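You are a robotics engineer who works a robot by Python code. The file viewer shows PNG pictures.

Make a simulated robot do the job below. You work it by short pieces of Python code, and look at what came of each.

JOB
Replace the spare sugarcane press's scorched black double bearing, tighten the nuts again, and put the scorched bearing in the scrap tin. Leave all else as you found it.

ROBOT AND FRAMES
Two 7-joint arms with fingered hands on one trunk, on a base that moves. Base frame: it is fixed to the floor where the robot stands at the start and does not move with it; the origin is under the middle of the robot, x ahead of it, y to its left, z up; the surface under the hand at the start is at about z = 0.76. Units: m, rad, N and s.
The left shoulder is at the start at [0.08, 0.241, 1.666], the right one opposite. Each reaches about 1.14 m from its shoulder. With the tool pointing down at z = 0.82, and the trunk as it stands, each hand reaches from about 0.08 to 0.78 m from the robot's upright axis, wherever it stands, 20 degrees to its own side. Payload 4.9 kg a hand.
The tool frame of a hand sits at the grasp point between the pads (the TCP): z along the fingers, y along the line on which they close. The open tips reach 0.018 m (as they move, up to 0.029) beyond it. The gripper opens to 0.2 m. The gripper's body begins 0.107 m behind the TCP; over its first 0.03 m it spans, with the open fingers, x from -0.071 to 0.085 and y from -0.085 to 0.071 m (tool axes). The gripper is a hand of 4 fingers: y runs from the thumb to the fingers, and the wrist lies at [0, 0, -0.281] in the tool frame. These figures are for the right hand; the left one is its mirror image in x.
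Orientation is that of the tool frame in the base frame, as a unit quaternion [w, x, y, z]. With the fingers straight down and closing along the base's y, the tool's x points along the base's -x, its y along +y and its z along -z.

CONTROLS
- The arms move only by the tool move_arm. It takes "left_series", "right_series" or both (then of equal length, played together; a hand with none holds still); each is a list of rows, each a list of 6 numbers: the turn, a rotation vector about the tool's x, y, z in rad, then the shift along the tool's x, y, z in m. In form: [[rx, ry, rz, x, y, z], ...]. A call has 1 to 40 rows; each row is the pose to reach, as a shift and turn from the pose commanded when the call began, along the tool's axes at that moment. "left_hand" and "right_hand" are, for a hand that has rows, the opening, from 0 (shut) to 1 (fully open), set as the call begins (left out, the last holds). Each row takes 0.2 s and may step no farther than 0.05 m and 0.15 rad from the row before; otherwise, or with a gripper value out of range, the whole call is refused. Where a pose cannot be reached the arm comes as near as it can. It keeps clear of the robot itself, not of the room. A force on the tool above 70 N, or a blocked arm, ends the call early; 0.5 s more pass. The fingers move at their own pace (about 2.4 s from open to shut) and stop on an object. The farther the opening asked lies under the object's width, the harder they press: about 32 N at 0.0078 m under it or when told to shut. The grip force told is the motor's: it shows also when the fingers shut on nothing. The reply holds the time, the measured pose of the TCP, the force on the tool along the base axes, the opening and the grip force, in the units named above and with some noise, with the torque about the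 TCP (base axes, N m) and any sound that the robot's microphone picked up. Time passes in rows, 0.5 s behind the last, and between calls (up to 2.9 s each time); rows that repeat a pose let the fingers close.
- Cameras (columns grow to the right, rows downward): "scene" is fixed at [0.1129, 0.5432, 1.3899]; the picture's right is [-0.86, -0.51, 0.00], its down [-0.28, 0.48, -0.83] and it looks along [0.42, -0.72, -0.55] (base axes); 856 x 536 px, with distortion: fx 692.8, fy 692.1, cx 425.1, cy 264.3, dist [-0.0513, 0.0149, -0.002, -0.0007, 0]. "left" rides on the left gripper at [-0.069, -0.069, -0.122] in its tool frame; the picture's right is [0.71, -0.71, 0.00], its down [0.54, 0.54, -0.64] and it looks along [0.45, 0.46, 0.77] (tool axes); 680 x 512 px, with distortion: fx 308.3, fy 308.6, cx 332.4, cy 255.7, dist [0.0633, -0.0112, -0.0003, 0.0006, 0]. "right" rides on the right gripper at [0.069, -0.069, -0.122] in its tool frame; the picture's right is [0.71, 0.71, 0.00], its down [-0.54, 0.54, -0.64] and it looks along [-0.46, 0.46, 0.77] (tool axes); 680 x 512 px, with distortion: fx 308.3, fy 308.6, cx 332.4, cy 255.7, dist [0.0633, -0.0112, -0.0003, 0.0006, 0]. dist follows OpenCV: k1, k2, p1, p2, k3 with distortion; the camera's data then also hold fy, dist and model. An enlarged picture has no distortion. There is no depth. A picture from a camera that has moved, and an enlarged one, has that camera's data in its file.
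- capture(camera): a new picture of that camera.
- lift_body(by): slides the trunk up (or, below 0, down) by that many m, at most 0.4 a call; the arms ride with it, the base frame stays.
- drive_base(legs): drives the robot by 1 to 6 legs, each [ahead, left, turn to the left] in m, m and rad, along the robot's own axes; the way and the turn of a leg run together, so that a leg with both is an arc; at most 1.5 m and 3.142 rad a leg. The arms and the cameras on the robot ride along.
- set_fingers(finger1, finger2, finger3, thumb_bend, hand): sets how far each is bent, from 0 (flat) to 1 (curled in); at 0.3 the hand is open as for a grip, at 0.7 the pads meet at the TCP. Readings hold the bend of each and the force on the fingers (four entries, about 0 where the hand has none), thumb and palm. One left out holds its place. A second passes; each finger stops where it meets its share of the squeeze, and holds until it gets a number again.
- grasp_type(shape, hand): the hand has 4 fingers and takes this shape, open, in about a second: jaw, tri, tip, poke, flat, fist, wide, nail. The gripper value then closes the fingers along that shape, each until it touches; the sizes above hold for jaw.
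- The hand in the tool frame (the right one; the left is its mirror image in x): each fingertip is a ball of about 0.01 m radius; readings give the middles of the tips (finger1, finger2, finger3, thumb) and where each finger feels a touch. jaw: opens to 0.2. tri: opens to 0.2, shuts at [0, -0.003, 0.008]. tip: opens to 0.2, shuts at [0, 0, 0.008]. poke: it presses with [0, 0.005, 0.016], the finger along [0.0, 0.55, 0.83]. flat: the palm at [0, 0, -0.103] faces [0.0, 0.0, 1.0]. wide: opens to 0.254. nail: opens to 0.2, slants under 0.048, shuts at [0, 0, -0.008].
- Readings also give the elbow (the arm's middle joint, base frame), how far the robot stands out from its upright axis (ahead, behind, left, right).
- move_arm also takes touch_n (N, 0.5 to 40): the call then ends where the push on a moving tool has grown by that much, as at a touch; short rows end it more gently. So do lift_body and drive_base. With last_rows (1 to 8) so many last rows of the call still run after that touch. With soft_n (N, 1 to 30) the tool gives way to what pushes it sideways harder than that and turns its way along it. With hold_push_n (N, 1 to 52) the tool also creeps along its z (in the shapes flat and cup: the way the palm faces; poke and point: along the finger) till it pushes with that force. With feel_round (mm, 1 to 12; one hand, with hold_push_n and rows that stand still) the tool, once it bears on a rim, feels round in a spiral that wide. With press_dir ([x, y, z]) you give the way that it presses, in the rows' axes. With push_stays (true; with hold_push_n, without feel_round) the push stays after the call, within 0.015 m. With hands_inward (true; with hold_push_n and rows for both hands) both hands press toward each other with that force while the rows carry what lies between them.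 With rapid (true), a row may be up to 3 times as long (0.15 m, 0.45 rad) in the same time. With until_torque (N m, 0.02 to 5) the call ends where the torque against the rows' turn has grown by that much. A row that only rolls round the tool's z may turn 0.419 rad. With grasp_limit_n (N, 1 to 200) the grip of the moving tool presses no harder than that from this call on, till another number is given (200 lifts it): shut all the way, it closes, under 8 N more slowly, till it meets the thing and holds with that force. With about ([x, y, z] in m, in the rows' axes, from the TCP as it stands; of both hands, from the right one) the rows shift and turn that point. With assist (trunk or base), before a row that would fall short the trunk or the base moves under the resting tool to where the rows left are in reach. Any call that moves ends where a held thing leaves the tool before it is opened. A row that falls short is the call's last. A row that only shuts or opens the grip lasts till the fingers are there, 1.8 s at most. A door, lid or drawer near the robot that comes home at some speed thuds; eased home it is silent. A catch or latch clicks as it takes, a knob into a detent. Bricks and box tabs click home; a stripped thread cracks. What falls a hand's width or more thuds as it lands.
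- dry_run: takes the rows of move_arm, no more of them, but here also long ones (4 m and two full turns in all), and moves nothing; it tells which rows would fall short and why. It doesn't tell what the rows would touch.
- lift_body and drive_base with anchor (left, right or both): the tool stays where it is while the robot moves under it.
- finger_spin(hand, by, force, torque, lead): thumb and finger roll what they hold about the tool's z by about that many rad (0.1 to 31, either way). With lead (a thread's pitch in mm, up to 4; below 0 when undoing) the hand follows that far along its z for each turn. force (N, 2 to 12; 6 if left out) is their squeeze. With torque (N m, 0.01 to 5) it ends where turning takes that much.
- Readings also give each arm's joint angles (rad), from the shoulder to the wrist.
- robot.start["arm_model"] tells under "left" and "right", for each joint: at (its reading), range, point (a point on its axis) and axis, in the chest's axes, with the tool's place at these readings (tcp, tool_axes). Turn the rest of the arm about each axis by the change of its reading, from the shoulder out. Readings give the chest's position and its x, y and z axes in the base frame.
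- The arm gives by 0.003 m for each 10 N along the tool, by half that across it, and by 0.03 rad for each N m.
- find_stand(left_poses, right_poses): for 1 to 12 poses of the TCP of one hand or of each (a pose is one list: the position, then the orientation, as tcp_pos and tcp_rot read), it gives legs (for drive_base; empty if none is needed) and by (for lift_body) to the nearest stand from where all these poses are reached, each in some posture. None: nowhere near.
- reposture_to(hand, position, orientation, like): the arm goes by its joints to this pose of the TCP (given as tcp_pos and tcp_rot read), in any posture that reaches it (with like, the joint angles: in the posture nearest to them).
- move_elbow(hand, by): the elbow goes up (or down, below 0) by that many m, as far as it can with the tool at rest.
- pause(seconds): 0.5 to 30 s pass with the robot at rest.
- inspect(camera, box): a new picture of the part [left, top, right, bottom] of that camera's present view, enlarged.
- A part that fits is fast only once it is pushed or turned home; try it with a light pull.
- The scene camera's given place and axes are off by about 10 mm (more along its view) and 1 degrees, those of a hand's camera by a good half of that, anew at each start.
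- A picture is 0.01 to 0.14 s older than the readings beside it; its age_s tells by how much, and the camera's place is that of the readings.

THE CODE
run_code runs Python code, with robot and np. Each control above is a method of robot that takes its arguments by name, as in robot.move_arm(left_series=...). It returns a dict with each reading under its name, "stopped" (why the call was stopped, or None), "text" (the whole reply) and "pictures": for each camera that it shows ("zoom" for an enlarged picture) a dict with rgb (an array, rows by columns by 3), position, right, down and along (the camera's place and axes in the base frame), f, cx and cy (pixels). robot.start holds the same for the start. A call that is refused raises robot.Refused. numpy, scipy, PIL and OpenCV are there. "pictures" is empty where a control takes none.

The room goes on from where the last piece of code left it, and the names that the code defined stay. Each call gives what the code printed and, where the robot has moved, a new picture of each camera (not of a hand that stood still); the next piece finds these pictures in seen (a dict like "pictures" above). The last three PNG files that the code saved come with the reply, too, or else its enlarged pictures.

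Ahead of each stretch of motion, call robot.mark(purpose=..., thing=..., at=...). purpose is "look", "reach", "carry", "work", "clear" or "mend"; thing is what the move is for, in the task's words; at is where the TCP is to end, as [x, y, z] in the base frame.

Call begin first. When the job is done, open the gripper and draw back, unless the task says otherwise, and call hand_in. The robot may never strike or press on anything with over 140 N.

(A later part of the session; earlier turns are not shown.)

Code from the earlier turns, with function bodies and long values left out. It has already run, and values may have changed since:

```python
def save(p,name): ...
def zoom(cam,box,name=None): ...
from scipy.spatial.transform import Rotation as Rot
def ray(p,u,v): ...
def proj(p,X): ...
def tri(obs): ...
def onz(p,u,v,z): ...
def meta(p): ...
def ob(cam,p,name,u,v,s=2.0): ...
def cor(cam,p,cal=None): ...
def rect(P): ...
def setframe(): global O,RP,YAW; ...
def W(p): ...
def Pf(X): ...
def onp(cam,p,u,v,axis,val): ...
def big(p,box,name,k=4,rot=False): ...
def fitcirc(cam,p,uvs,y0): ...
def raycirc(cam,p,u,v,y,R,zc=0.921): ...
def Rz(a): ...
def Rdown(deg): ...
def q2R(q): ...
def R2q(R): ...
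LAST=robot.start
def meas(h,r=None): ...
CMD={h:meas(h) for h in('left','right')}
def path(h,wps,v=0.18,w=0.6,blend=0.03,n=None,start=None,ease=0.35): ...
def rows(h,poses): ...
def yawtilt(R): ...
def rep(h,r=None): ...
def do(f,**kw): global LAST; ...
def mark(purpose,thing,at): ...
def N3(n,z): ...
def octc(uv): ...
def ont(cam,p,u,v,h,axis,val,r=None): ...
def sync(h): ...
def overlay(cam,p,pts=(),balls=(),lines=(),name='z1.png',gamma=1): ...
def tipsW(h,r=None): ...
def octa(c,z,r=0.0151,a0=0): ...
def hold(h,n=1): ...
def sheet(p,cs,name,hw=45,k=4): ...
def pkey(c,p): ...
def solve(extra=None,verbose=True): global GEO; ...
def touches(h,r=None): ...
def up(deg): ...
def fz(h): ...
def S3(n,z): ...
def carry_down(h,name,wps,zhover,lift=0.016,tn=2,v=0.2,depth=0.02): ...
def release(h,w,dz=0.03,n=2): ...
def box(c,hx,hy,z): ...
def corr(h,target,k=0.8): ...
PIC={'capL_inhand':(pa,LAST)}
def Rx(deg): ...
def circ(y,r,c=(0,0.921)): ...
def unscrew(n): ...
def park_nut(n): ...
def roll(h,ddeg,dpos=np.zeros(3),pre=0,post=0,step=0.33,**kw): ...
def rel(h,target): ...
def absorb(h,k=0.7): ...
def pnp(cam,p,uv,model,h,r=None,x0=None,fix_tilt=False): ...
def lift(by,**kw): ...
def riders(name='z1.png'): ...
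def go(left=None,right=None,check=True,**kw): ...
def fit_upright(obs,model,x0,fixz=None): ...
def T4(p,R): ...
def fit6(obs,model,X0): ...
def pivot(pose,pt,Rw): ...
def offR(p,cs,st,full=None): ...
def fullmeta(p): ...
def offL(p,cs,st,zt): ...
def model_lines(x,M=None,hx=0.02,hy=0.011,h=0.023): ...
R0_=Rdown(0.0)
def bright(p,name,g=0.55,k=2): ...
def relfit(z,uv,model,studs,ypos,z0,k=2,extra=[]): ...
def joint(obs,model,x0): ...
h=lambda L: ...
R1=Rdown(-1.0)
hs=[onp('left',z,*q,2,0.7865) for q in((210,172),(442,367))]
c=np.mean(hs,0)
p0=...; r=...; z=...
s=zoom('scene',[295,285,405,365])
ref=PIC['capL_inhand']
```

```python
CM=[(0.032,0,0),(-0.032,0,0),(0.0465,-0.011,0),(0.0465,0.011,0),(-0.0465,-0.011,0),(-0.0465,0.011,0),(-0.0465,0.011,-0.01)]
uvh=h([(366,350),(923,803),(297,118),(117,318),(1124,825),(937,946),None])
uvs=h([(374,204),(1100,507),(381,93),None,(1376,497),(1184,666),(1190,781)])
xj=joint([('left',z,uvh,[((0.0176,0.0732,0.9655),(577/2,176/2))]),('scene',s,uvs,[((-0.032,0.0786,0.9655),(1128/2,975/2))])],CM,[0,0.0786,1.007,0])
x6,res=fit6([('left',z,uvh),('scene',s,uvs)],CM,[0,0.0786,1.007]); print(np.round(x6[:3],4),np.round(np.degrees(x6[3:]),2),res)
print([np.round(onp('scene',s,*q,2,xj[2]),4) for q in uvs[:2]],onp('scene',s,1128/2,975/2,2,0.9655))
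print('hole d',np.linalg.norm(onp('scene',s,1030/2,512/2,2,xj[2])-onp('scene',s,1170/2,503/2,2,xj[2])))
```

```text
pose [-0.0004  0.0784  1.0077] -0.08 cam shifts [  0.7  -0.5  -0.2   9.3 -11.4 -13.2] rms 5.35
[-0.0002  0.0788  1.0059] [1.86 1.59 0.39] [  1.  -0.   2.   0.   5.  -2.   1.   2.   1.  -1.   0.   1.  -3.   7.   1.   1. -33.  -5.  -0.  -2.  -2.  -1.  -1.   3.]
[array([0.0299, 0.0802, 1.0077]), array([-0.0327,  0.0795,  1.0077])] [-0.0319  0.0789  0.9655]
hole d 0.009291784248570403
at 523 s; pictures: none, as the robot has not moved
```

```python
uvs[2]=None
xj=joint([('left',z,uvh,[((0.0176,0.0732,0.9655),(577/2,176/2))]),('scene',s,uvs,[((-0.032,0.0786,0.9655),(1128/2,975/2))])],CM,[0,0.0786,1.007,0])
x6,res=fit6([('left',z,uvh),('scene',s,uvs)],CM,[0,0.0786,1.007]); print(np.round(x6[:3],4),np.round(np.degrees(x6[3:]),2),res)
x6h,res=fit6([('left',z,uvh)],CM,[0,0.0786,1.007]); print(np.round(x6h[:3],4),np.round(np.degrees(x6h[3:]),2),res)
Rc=Rot.from_rotvec(x6[3:]).as_matrix(); print([np.round(x6[:3]+Rc@[a,0,-0.01],4) for a in(0.032,-0.032)])
```

```text
pose [-0.0003  0.0788  1.0074] 0.16 cam shifts [ 0.7 -0.7 -0.1  2.  -2.4 -3. ] rms 2.04
[-0.0001  0.0786  1.0063] [0.75 0.93 0.23] [ 1.  1.  2.  0.  4. -1.  0.  2.  1. -1. -0. -1. -3.  1.  1. -1. -1. -3. -3.  0. -2.  2.]
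[-0.0002  0.0794  1.0052] [-0.33  2.29  0.89] [-2. -0.  0.  0.  1. -0.  1.  1.  0.  0. -1. -0.]
[array([0.0318, 0.0789, 0.9958]), array([-0.0322,  0.0786,  0.9969])]
at 523 s; pictures: none, as the robot has not moved
```

```python
r=go(left=path('left',[(W([0.0002,0.0785,0.977]),R0_)],n=12),touch_n=3)
z=zoom('left',[245,145,435,310]); bright(z,'z1.png',k=1)
```

```text
left t 525.8 P [-0.0007  0.0785  0.9773] err mm [0. 0. 0.] yaw,tilt -0.0 [-0.12 -0.11] F [0.0, -0.3, 0.8] T [0.01, -0.01, 0.0] w 0.0177 gf 12.1 ff [0.0, 11.0, 0.1, 0.1, 11.7, 0.1] stop stopped in row 12 (left hand): the force on the tool changed by as much as was asked; the commanded pose now lies on the row's line, as far along as the tool got
["left joints allow a turn about the tool's z of: [6.283, -0.873]", "stopped in row 12 (left hand): the force on the tool changed by as much as was asked; the commanded pose now lies on the row's line, as far along as the tool got"]
at 526 s; pictures: scene, left, z1.png
```

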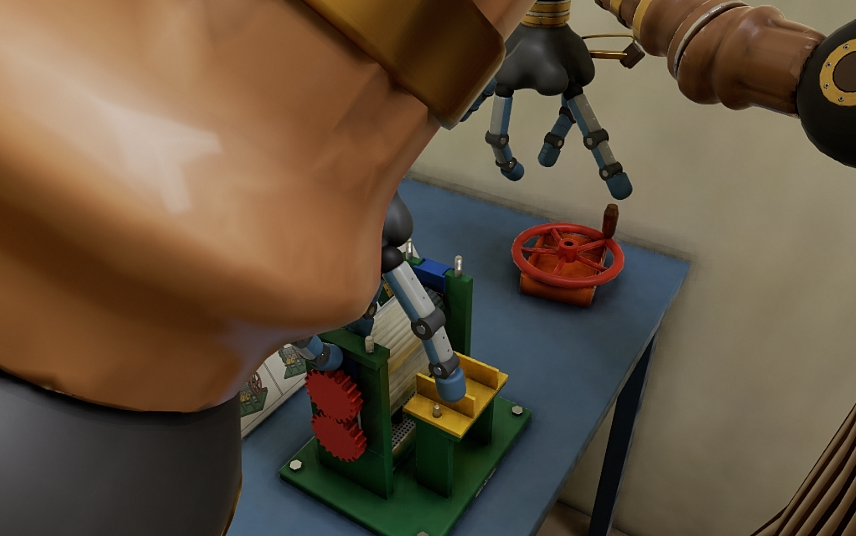

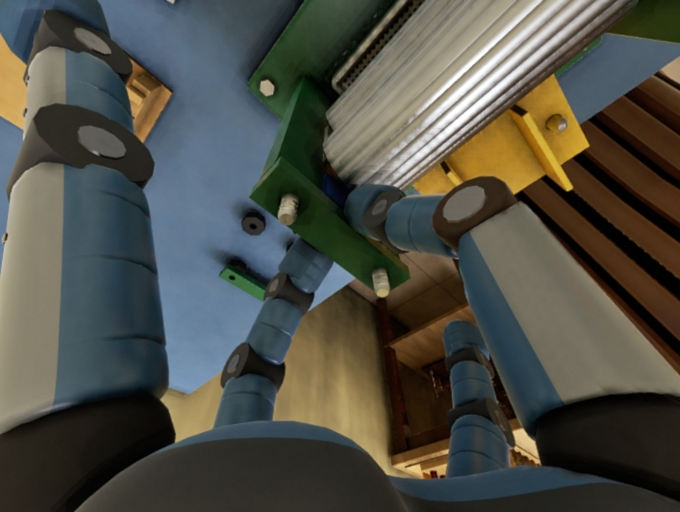

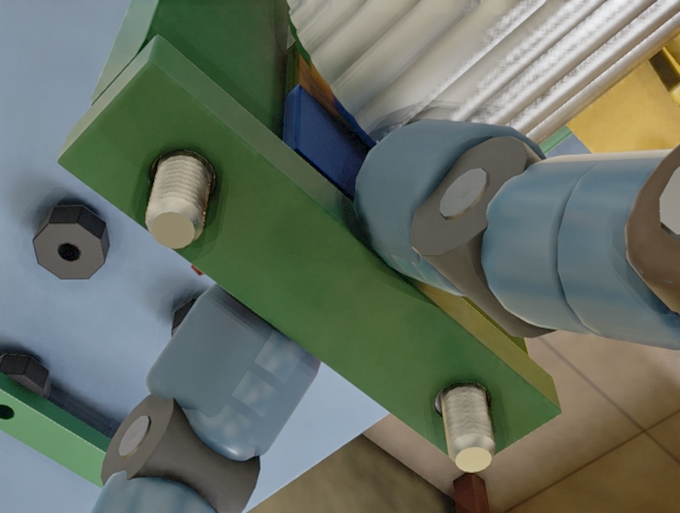

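```python
s=zoom('scene',[395,230,485,310]); bright(s,'z2.png',k=1,g=0.7)
mark('clear','cap',W([0,0.0786,1.02]))
p0=CMD['left'][0]
r=go(left=[(p0+[0,0,0.0005],R0_),(p0+[0,0,0.001],R0_),(p0+[0,0,0.003],R0_)],left_hand=0.2)
mark('reach','cap',W([-0.0774,0.3293,0.790]))
r=go(left=path('left',[(W([0,0.0786,1.03]),R0_),(W([-0.03,0.19,1.02]),None),(W([-0.0774,0.3293,0.90]),None),(W([-0.0774,0.3293,0.812]),R0_)],v=0.25,blend=0.04))
z=zoom('left',[240,120,440,300]); overlay('left',z,lines=model_lines([-0.0774,0.3293,0.7865,0],hx=0.0465,hy=0.011,h=0.01),name='z1.png',gamma=0.7)
```

```text
left t 526.9 P [-0.0019  0.0782  0.9815] err mm [-1.3 -0.3  1.2] yaw,tilt -0.0 [-0.   -0.11] F [-0.9, -0.8, 0.0] T [-0.03, -0.01, 0.0] w 0.0377 gf 0.1 ff [0.0, 0.0, 0.0, 0.1, 0.0, 0.0] stop None
["left joints allow a turn about the tool's z of: [6.283, -0.873]"]
left t 530.0 P [-0.0789  0.3275  0.8128] err mm [-1.6 -1.7  0.8] yaw,tilt -0.0 [-0.   -0.11] F [0.3, -0.7, 0.2] T [0.0, 0.03, 0.01] w 0.0403 gf 0.0 ff [0.1, 0.0, 0.0, 0.0, 0.0, 0.0] stop None
["left joints allow a turn about the tool's z of: [5.411, -1.047]"]
at 530 s; pictures: scene, left, z2.png, z1.png
```

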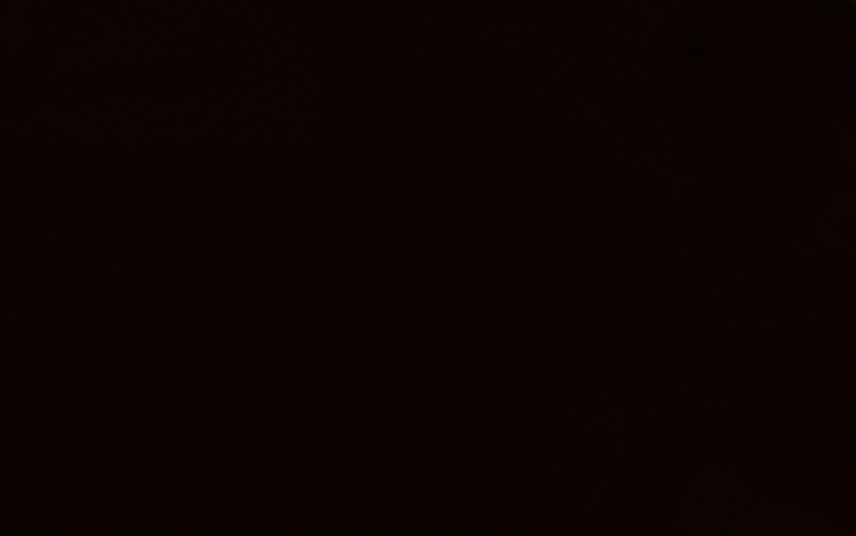

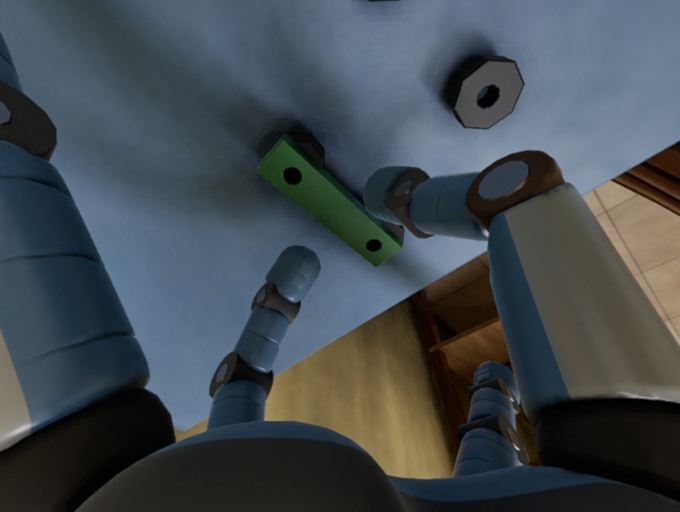

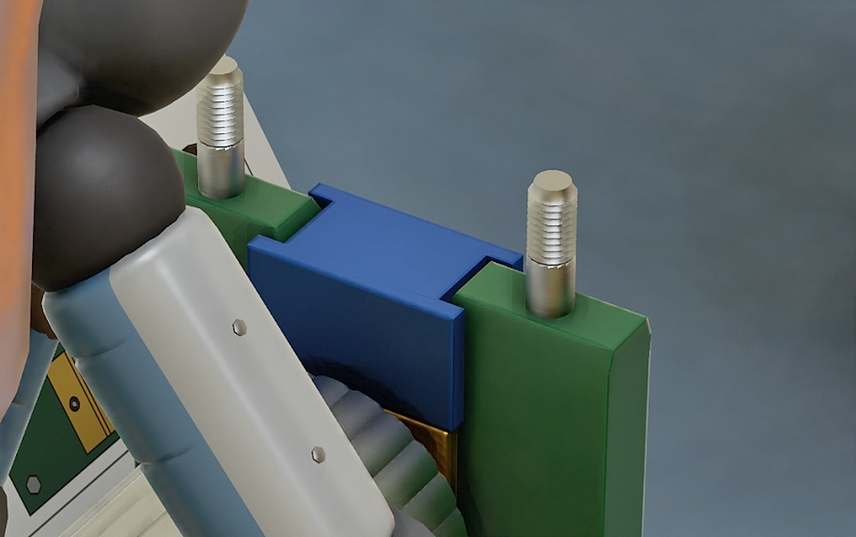

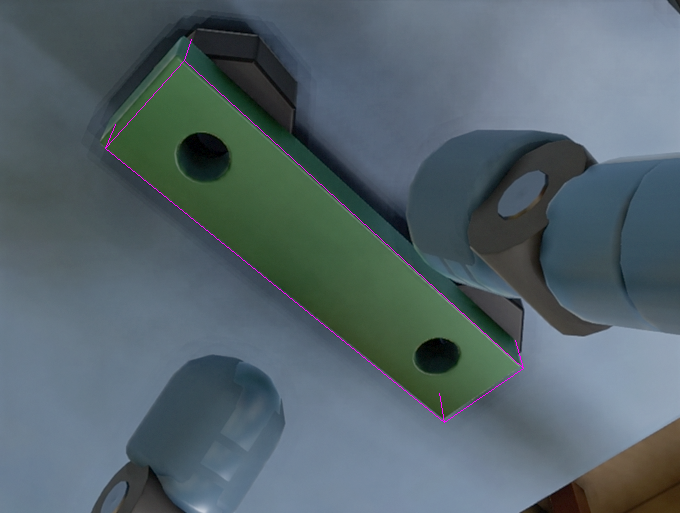

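```python
hs=[onp('left',z,*q,2,0.7865) for q in((204,157),(438,356))]; c=np.mean(hs,0); print(hs,c)
r=go(left=path('left',[(corr('left',W([c[0]-0.0005,c[1],0.7895]),0.5),R0_)],v=0.05),touch_n=3)
if not r['stopped']:
    r=go(left=hold('left',4),left_hand=0.0,grasp_limit_n=12)
    mark('carry','cap',W([0,-0.0786,0.978]))
    p0=CMD['left'][0]
    r=go(left=hold('left',1)+path('left',[(p0+[0,0,0.02],None)],v=0.04,ease=0.1))
    if not r['stopped'] and LAST['left_finger forces'][1]>6 and LAST['left_width']>0.016:
        r=go(left=path('left',[(W([-0.073,0.32,0.90]),R0_),(W([-0.02,0.18,1.045]),None),(W([0,-0.0786,1.04]),R0_),(W([0,-0.0786,1.008]),R0_)],v=0.2,blend=0.04))
        z=zoom('left',[245,145,435,310]); bright(z,'z2.png')
        s=zoom('scene',[390,210,490,290]); bright(s,'z1.png',k=2,g=0.6)
```

```text
[array([-0.0443,  0.3292,  0.7865]), array([-0.1084,  0.329 ,  0.7865])] [-0.0764  0.3291  0.7865]
left t 531.4 P [-0.0763  0.3298  0.7888] err mm [-0.2 -0.2 -0.3] yaw,tilt -0.0 [-0.   -0.11] F [0.9, 1.2, 0.4] T [-0.02, 0.02, 0.02] w 0.0403 gf 0.0 ff [0.1, 0.0, 0.0, 0.0, 0.0, 0.1] stop None
["left joints allow a turn about the tool's z of: [5.411, -1.047]"]
left t 533.6 P [-0.0764  0.3298  0.7887] err mm [-0.3 -0.2 -0.4] yaw,tilt -0.12 [-0.   -0.11] F [0.3, 0.1, -0.2] T [0.02, 0.01, 0.03] w 0.0169 gf 12.0 ff [0.0, 11.0, 0.1, 0.0, 10.9, 0.0] stop None
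["left joints allow a turn about the tool's z of: [5.411, -1.047]"]
left t 535.0 P [-0.0751  0.3305  0.8094] err mm [1.  0.4 0.3] yaw,tilt -0.12 [-0.12 -0.23] F [-0.8, 0.0, -1.0] T [-0.03, -0.02, 0.01] w 0.0169 gf 11.8 ff [0.0, 10.8, 0.0, 0.1, 10.9, 0.0] stop None
["left joints allow a turn about the tool's z of: [5.411, -1.047]"]
left t 538.8 P [-0.0003 -0.0782  1.0085] err mm [-0.2  0.4  0.5] yaw,tilt -0.0 [-0.01 -0.23] F [0.3, -0.8, -1.3] T [0.04, 0.0, -0.01] w 0.0169 gf 12.1 ff [0.0, 10.8, 0.0, 0.0, 10.8, 0.1] stop None
["left joints allow a turn about the tool's z of: [6.283, -0.698]"]
at 539 s; pictures: scene, left, z2.png, z1.png
```

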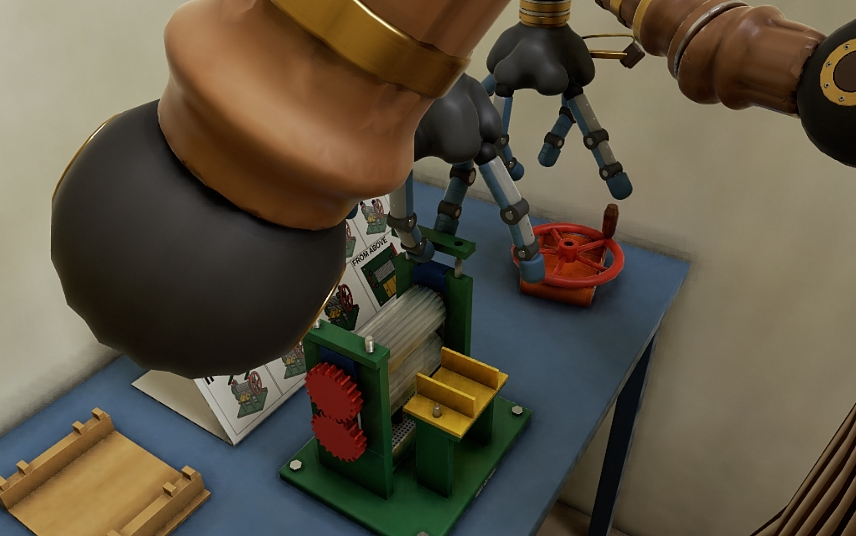

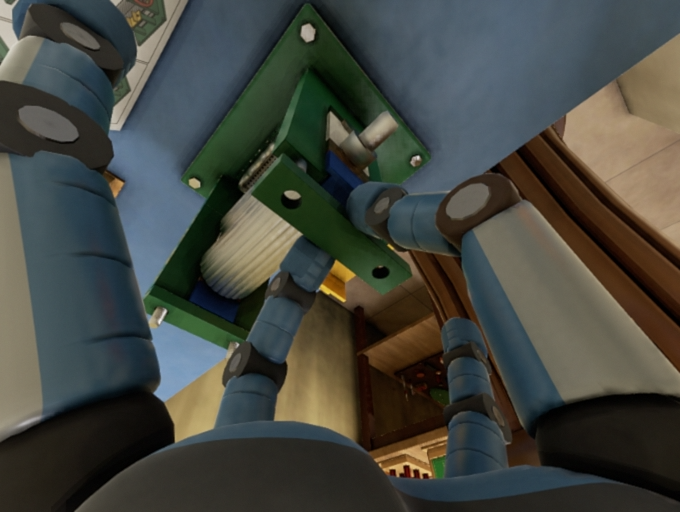

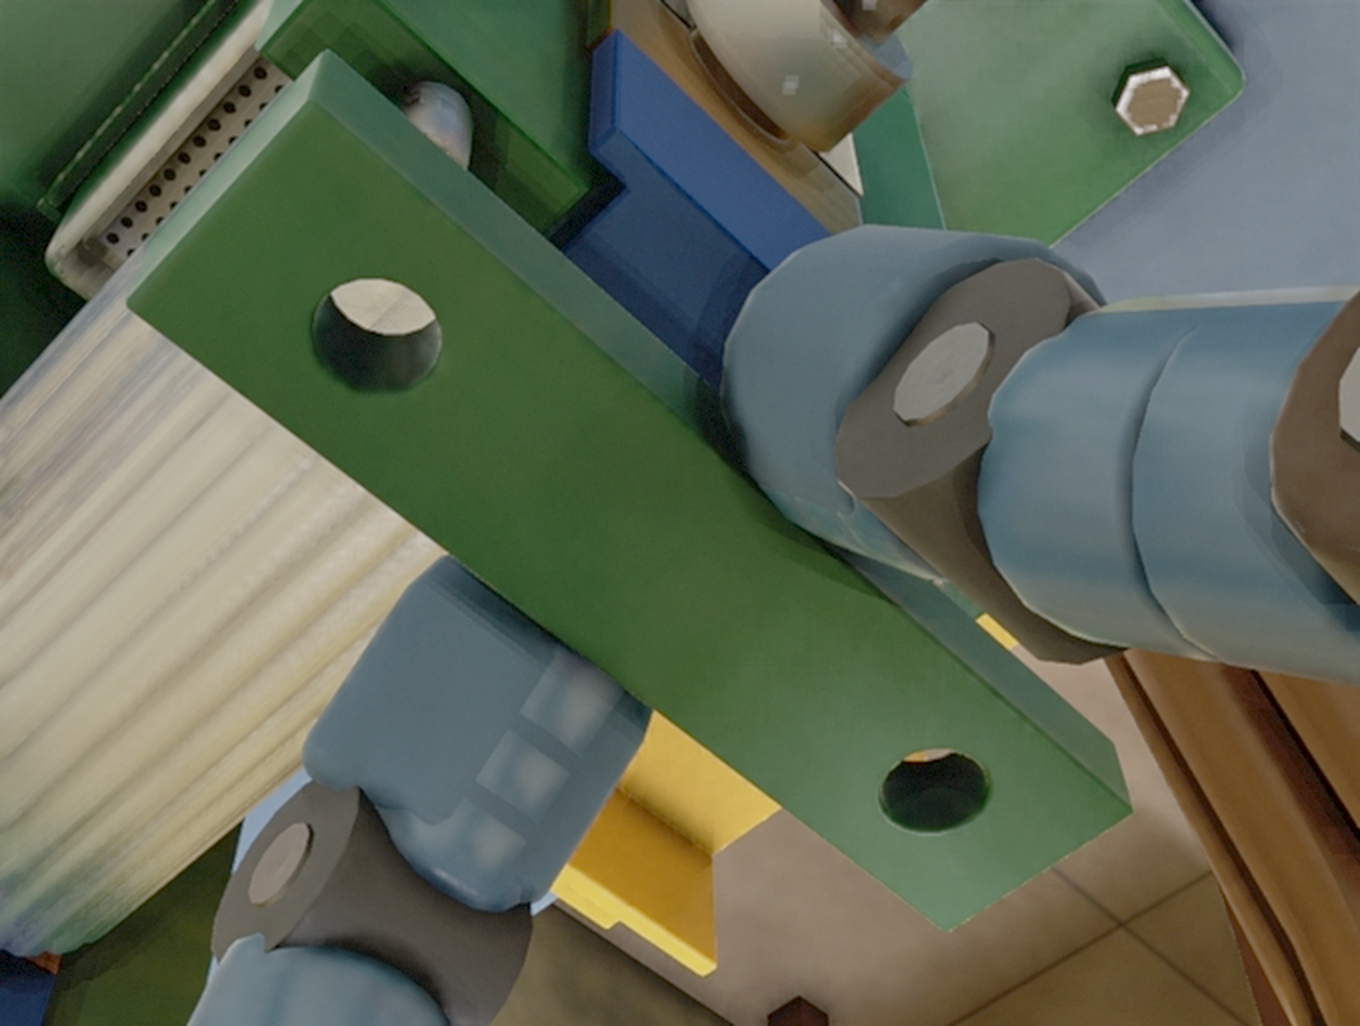

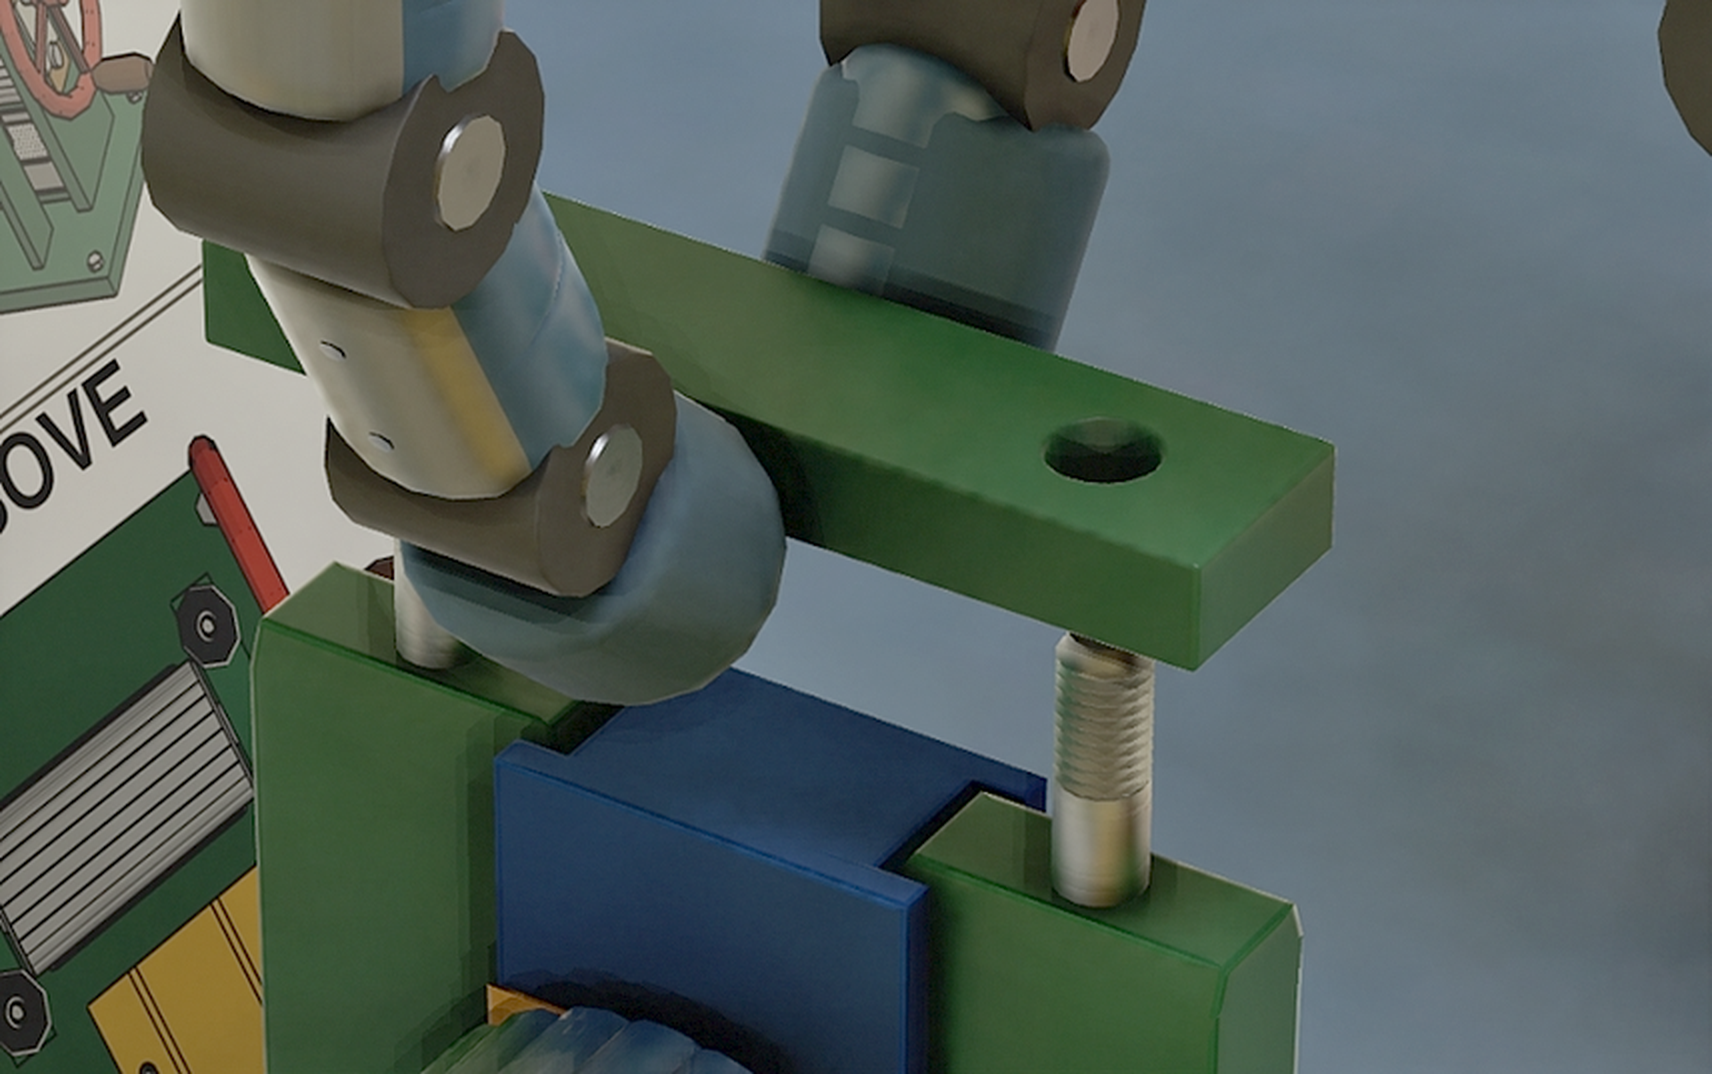

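```python
CM2=CM+[(0.0465,0.011,-0.01),(-0.0465,-0.011,-0.01)]
uvh=h([(377,335),(934,790),(310,101),(126,304),(1134,811),(948,932),None,None,None])
uvs=h([None,(1104,450),None,(203,240),(1335,446),(1198,568),(1197,672),(207,341),(1333,546)])
xj=joint([('left',z,uvh,[((0.0176,-0.084,0.9655),(590/2,189/2))]),('scene',s,uvs,[((-0.032,-0.0786,0.9655),(1101/2,881/2))])],CM2,[0,-0.0786,1.006,0])
x6,res=fit6([('left',z,uvh),('scene',s,uvs)],CM2,[0,-0.0786,1.006]); print(np.round(x6[:3],4),np.round(np.degrees(x6[3:]),2),res)
Rc=Rot.from_rotvec(x6[3:]).as_matrix(); print([np.round(x6[:3]+Rc@[a,0,-0.01],4) for a in(0.032,-0.032)])
print(onp('scene',s,1101/2,881/2,2,0.9655),onp('left',z,590/2,189/2,2,0.9655))
```

```text
pose [ 0.0012 -0.0792  1.0056] 0.31 cam shifts [ 0.5 -1.5 -0.3 -0.2 -0.2  0. ] rms 1.4
[ 0.0016 -0.0804  1.0049] [0.46 0.45 0.31] [-1.  1.  1. -0.  2. -0. -1.  2.  1. -1. -2. -1.  1. -0.  1. -0.  0. -4. -2. -1. -3.  2.  2.  2. -1.  0.]
[array([ 0.0335, -0.0802,  0.9946]), array([-0.0305, -0.0805,  0.9951])]
[-0.0321 -0.0788  0.9655] [ 0.0181 -0.0857  0.9655]
at 539 s; pictures: none, as the robot has not moved
```

```python
R1=Rdown(-0.3)
r=go(left=path('left',[(W([-0.0011,-0.0781,1.005]),R1),(W([-0.0011,-0.0781,0.977]),R1)],n=12,blend=0.002),touch_n=3)
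z=zoom('left',[245,145,435,310]); bright(z,'z1.png',k=1)
s=zoom('scene',[390,225,490,305]); bright(s,'z2.png',k=1,g=0.7)
```

```text
left t 541.4 P [-0.0012 -0.0784  0.9775] err mm [-0.1 -0.3  0.5] yaw,tilt -0.12 [-0. -0.] F [-0.4, 0.0, 0.3] T [-0.02, -0.03, 0.0] w 0.0169 gf 11.7 ff [0.0, 11.0, 0.0, 0.1, 11.3, 0.1] stop None
["left joints allow a turn about the tool's z of: [6.283, -0.698]"]
at 541 s; pictures: scene, left, z1.png, z2.png
```

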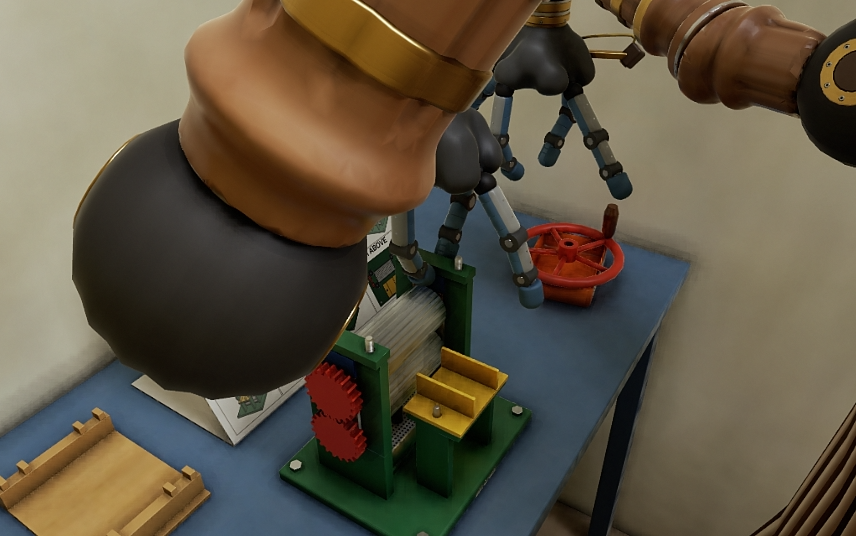

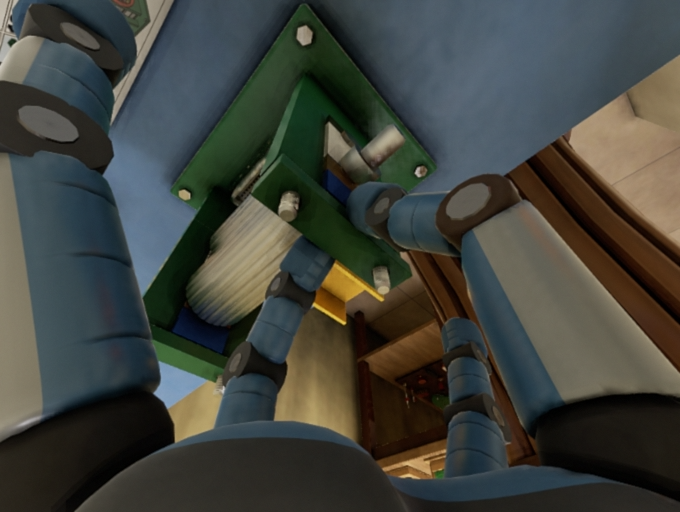

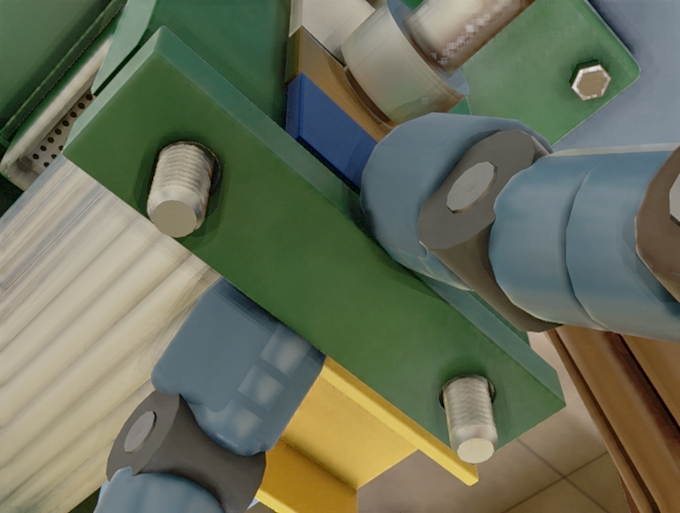

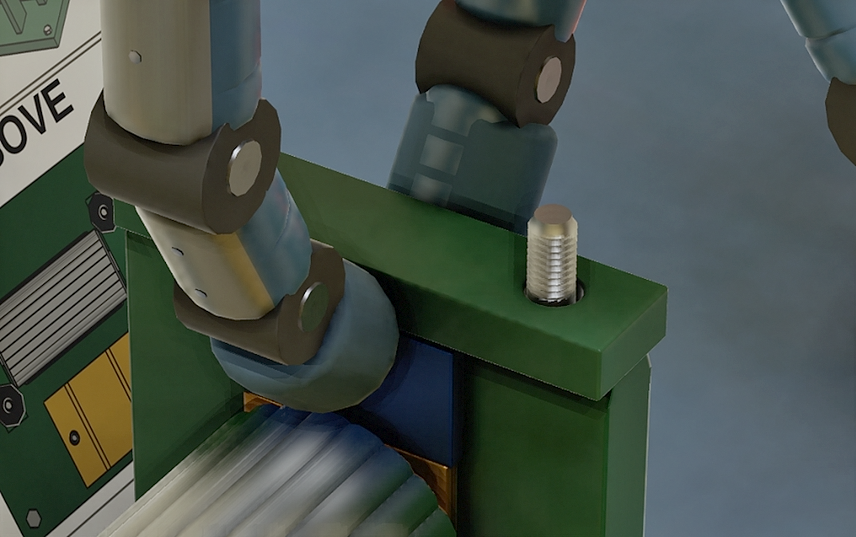

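```python
mark('clear','cap',W([0,-0.0786,1.02]))
p0=CMD['left'][0]
r=go(left=[(p0+[0,0,0.0005],R1),(p0+[0,0,0.001],R1),(p0+[0,0,0.003],R1)],left_hand=0.2)
TN={'FL':(-0.0144,0.241),'NL':(-0.085,0.240),'FR':(-0.043,0.3267),'NR':(-0.112,0.3257)}
c=TN['FR']
mark('reach','nut',W([*c,0.780]))
r=go(left=path('left',[(W([-0.001,-0.0786,1.035]),None),(W([-0.02,0.17,1.035]),None),(W([*c,0.93]),R0_),(W([*c,0.88]),R0_)],v=0.25,blend=0.04))
do('grasp_type',shape='jaw',hand='left')
r=go(left=path('left',[(W([*c,0.805]),R0_)],n=10),left_hand=0.22)
z=zoom('left',[275,165,395,275]); overlay('left',z,lines=[octa(c,0.7765,a0=22.5)],name='z1.png',gamma=0.6)
```

```text
left t 543.3 P [-0.0022 -0.0793  0.9803] err mm [-1.2 -1.1  0.3] yaw,tilt -0.12 [ 0.11 -0.12] F [0.4, -0.2, 0.3] T [0.02, 0.0, -0.01] w 0.0396 gf 0.0 ff [0.1, 0.0, 0.0, 0.0, 0.0, 0.1] stop None
["left joints allow a turn about the tool's z of: [6.283, -0.698]"]
left t 546.8 P [-0.0432  0.3264  0.8808] err mm [-0.2 -0.3  0.8] yaw,tilt -0.12 [ 0.11 -0.  ] F [-0.4, -0.9, 0.1] T [-0.01, -0.01, -0.03] w 0.0396 gf 0.1 ff [0.1, 0.0, 0.1, 0.0, 0.0, 0.1] stop None
["left joints allow a turn about the tool's z of: [5.585, -1.047]"]
left t 550.2 P [-0.044   0.3261  0.8042] err mm [-1.  -0.5 -0.8] yaw,tilt -0.12 [ 0.11 -0.12] F [0.2, 0.3, 0.3] T [0.03, -0.02, 0.02] w 0.0537 gf 3.7 ff [0.0, 0.1, 0.1, 0.1, 0.1, 0.0] stop None
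["left joints allow a turn about the tool's z of: [5.411, -1.047]"]
at 550 s; pictures: scene, left, z1.png
```

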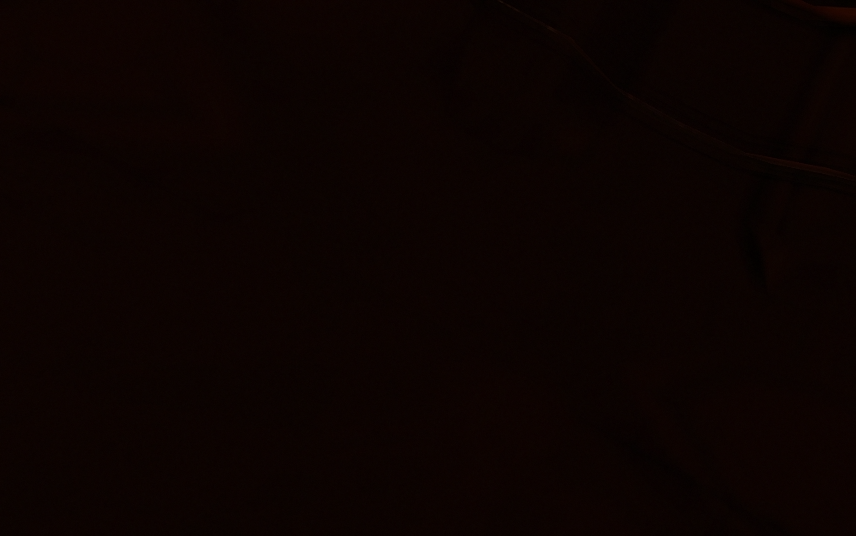

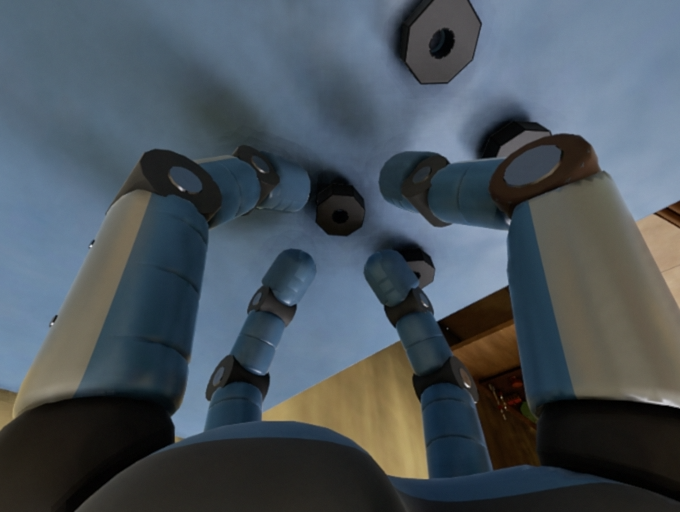

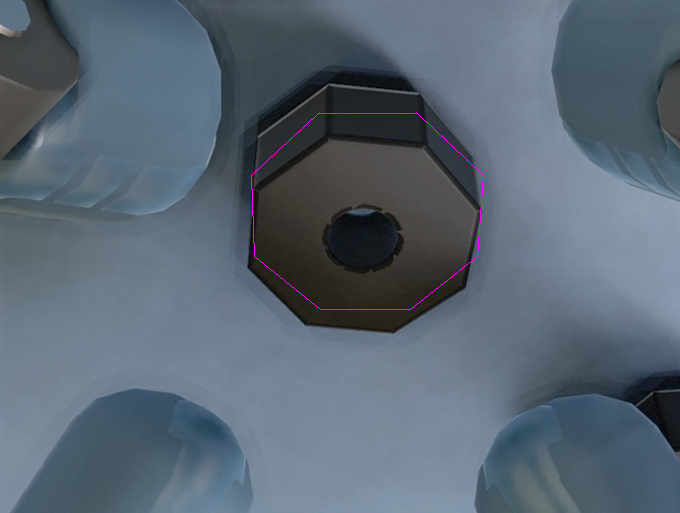

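```python
def cam_tcp(p,hand='left'):
    """the TCP pose that the picture's camera data imply"""
    sx=-1 if hand=='left' else 1
    A=np.array([[0.71,-0.71,0.0],[0.54,0.54,-0.64],[0.45,0.46,0.77]]).T if hand=='left' else np.array([[0.71,0.71,0.0],[-0.54,0.54,-0.64],[-0.46,0.46,0.77]]).T
    return A
for i in range(4):
    q=zoom('left',[275,165,395,275]); print(np.round(Pf(np.array(q['position'])),4),np.round(q['along'],4))
r=robot.capture(camera='left'); print([k for k in r][:12]); print(np.round(Pf(np.array(r['pictures']['left']['position'])),4))
P,Rm=meas('left'); print(np.round(Pf(P+Rm@[-0.069,-0.069,-0.122]),4))
OM=[(0.01515*np.cos(a),0.01515*np.sin(a),0) for a in np.radians(22.5+45*np.arange(8))]
def fit_nut(z,vs,z0,free=False,cam='left'):
    X=np.array([onp(cam,z,*v,2,z0) for v in vs]); c=X.mean(0)
    ang=np.degrees(np.arctan2(X[:,1]-c[1],X[:,0]-c[0])); ph=np.degrees(np.angle(np.mean(np.exp(1j*np.radians((ang-22.5)*8)))))/8
    print('nut',np.round(c,4),'flats at',round(ph,1),'r',round(np.linalg.norm(X-c,axis=1).mean(),4)); return c,ph
c,ph=fit_nut(z,[(331,137),(424,146),(481,210),(466,288),(395,333),(305,324),(249,266),(254,190)],0.7765)
```

```text
[0.0252 0.258  0.9271] [-0.4317  0.4777 -0.7651]
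[0.0252 0.258  0.9271] [-0.4317  0.4777 -0.7651]
[0.0252 0.258  0.9271] [-0.4317  0.4777 -0.7651]
[0.0252 0.258  0.9271] [-0.4317  0.4777 -0.7651]
['stopped', 'text', 'taken', 'pictures']
[0.0252 0.258  0.9271]
[0.0251 0.2567 0.9259]
nut [-0.045   0.3293  0.7765] flats at -6.4 r 0.0149
at 550 s; pictures: 577_zoom.png, 578_zoom.png, 579_zoom.png
```

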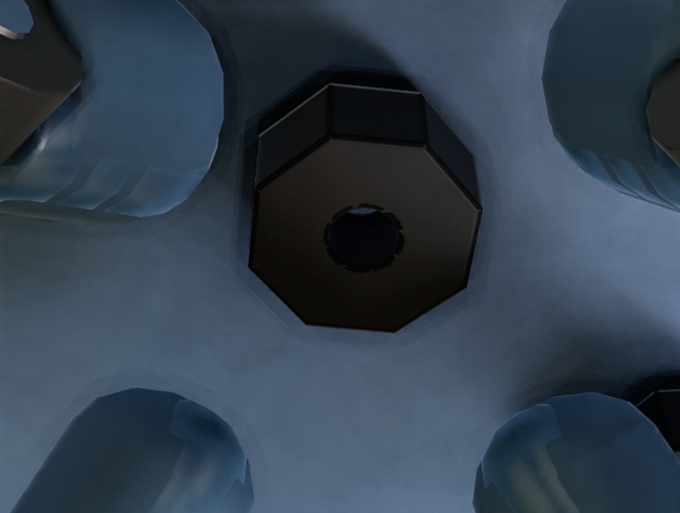

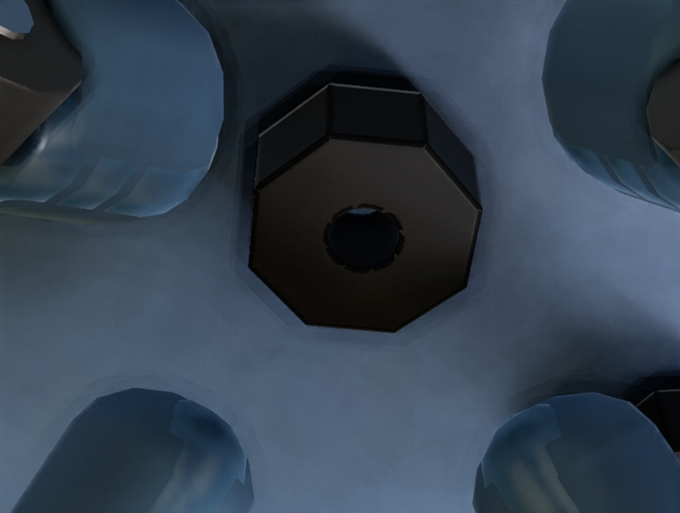

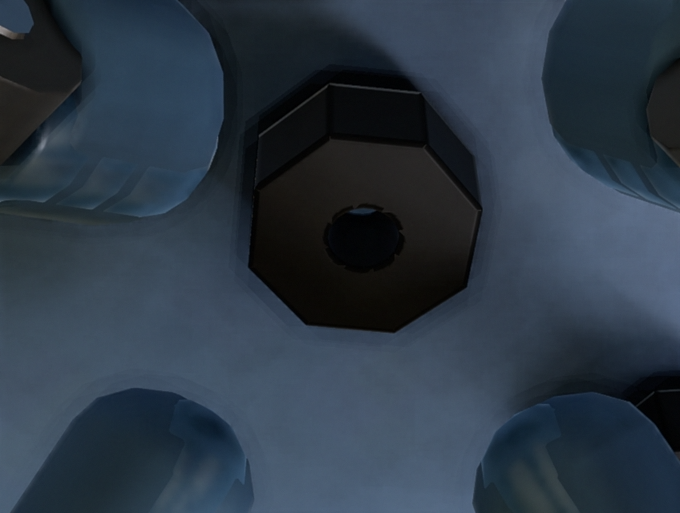

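```python
def rel(p,hand='left'):
    """the picture with its camera put where the commanded pose has it"""
    q=dict(p); P,Rm=CMD[hand]; q['position']=P+Rm@np.array([-0.069 if hand=='left' else 0.069,-0.069,-0.122]); return q
def pick_nut(c,ph):
    Rn=Rdown(ph)
    r=go(left=path('left',[(W([c[0],c[1],0.795]),Rn),(W([c[0],c[1],0.7800]),Rn)],v=0.05),touch_n=3)
    if r['stopped']: return r
    r=go(left=hold('left',4),left_hand=0.0,grasp_limit_n=12)
    p0=CMD['left'][0]
    return r
c,ph=fit_nut(rel(z),[(331,137),(424,146),(481,210),(466,288),(395,333),(305,324),(249,266),(254,190)],0.7765)
r=pick_nut(c,ph)
mark('carry','nut',N3('FR',1.0))
r=go(left=hold('left',1)+path('left',[(CMD['left'][0]+[0,0,0.02],None)],v=0.04,ease=0.1))
z=zoom('left',[275,185,405,295]); bright(z,'z1.png',k=1)
print(LAST['left_fingertips'])
```

```text
nut [-0.0442  0.329   0.7765] flats at -6.4 r 0.0149
left t 552.1 P [-0.0448  0.3292  0.7797] err mm [-0.6  0.2 -0.3] yaw,tilt -6.09 [ 0.11 -0.01] F [0.6, -0.8, -0.3] T [0.02, 0.03, -0.01] w 0.0436 gf 0.0 ff [0.0, 0.1, 0.0, 0.1, 0.0, 0.0] stop None
["left joints allow a turn about the tool's z of: [5.236, -1.222]"]
left t 553.8 P [-0.0449  0.3295  0.7793] err mm [-0.7  0.5 -0.7] yaw,tilt -6.54 [ 0.11 -0.01] F [-1.1, 0.0, 1.1] T [0.02, 0.01, 0.01] w 0.0228 gf 12.2 ff [10.6, 12.0, 11.1, 0.0, 11.8, 0.0] stop None
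["left joints allow a turn about the tool's z of: [5.236, -1.222]"]
left t 555.1 P [-0.0449  0.3283  0.8004] err mm [-0.7 -0.7  0.4] yaw,tilt -6.54 [ 0.11 -0.01] F [0.0, -0.6, 0.7] T [0.02, 0.03, -0.04] w 0.0228 gf 12.2 ff [10.6, 12.1, 10.9, 0.0, 11.8, 0.0] stop None
["left joints allow a turn about the tool's z of: [5.236, -1.222]"]
[[-0.0212, -0.0008, 0.0075], [-0.0004, 0.0211, 0.0079], [0.0198, -0.0003, 0.0081], [0.0001, -0.0211, 0.0081]]
at 555 s; pictures: scene, left, z1.png
```

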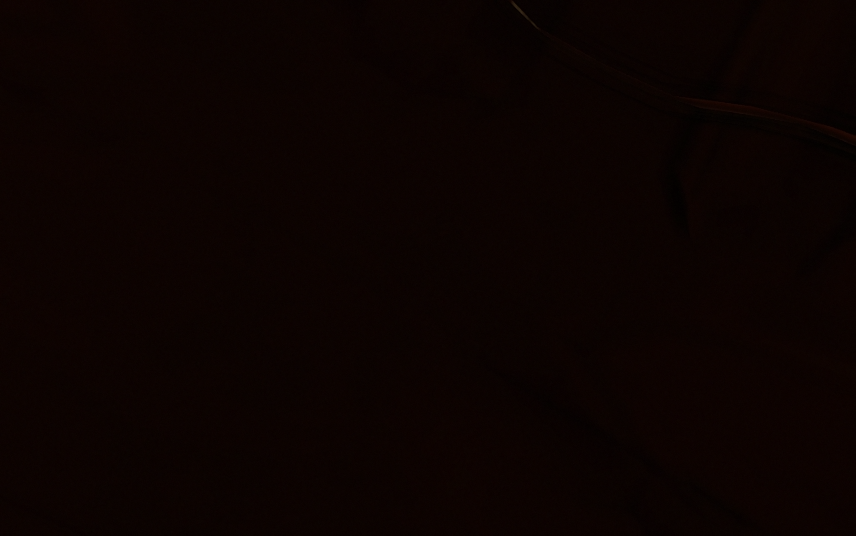

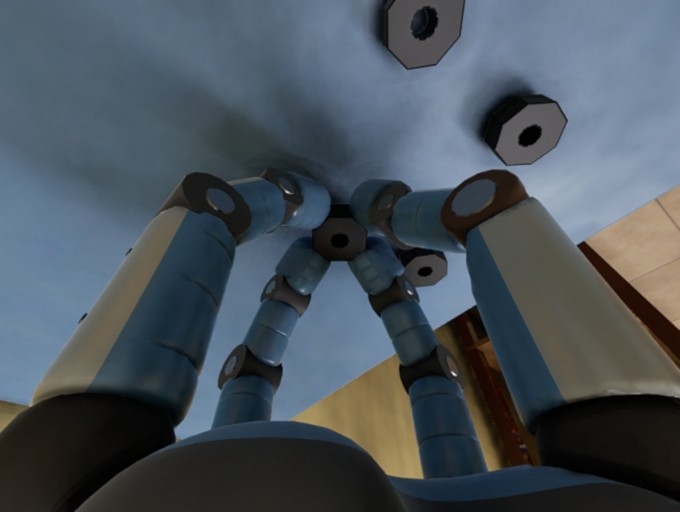

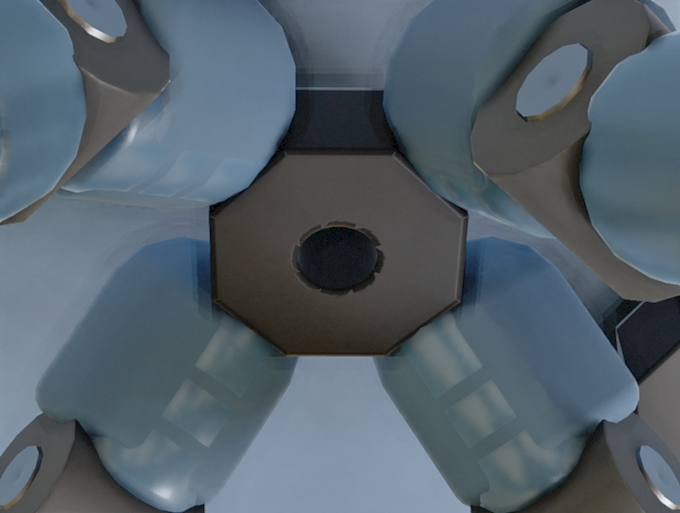

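```python
R30=Rdown(30)
P=Pf(CMD['left'][0])
r=go(left=path('left',[(W([P[0],P[1]-0.005,0.90]),None),(W([0.0,0.18,1.06]),None),(N3('FR',1.055),R30),(N3('FR',1.016),R30)],v=0.22,blend=0.04))
z=zoom('left',[250,140,430,300]); bright(z,'z1.png',k=1)
s=zoom('scene',[375,205,475,285]); bright(s,'z2.png',k=2,g=0.6)
```

```text
left t 559.8 P [ 0.0325 -0.0773  1.0151] err mm [ 0.7  1.2 -0.9] yaw,tilt 29.93 [ 0.05 -0.22] F [0.7, 0.3, -0.4] T [-0.04, 0.01, -0.01] w 0.023 gf 11.7 ff [11.4, 11.1, 10.0, 0.0, 12.0, 0.0] stop None
["left joints allow a turn about the tool's z of: [6.283, -0.175]"]
at 560 s; pictures: scene, left, z1.png, z2.png
```

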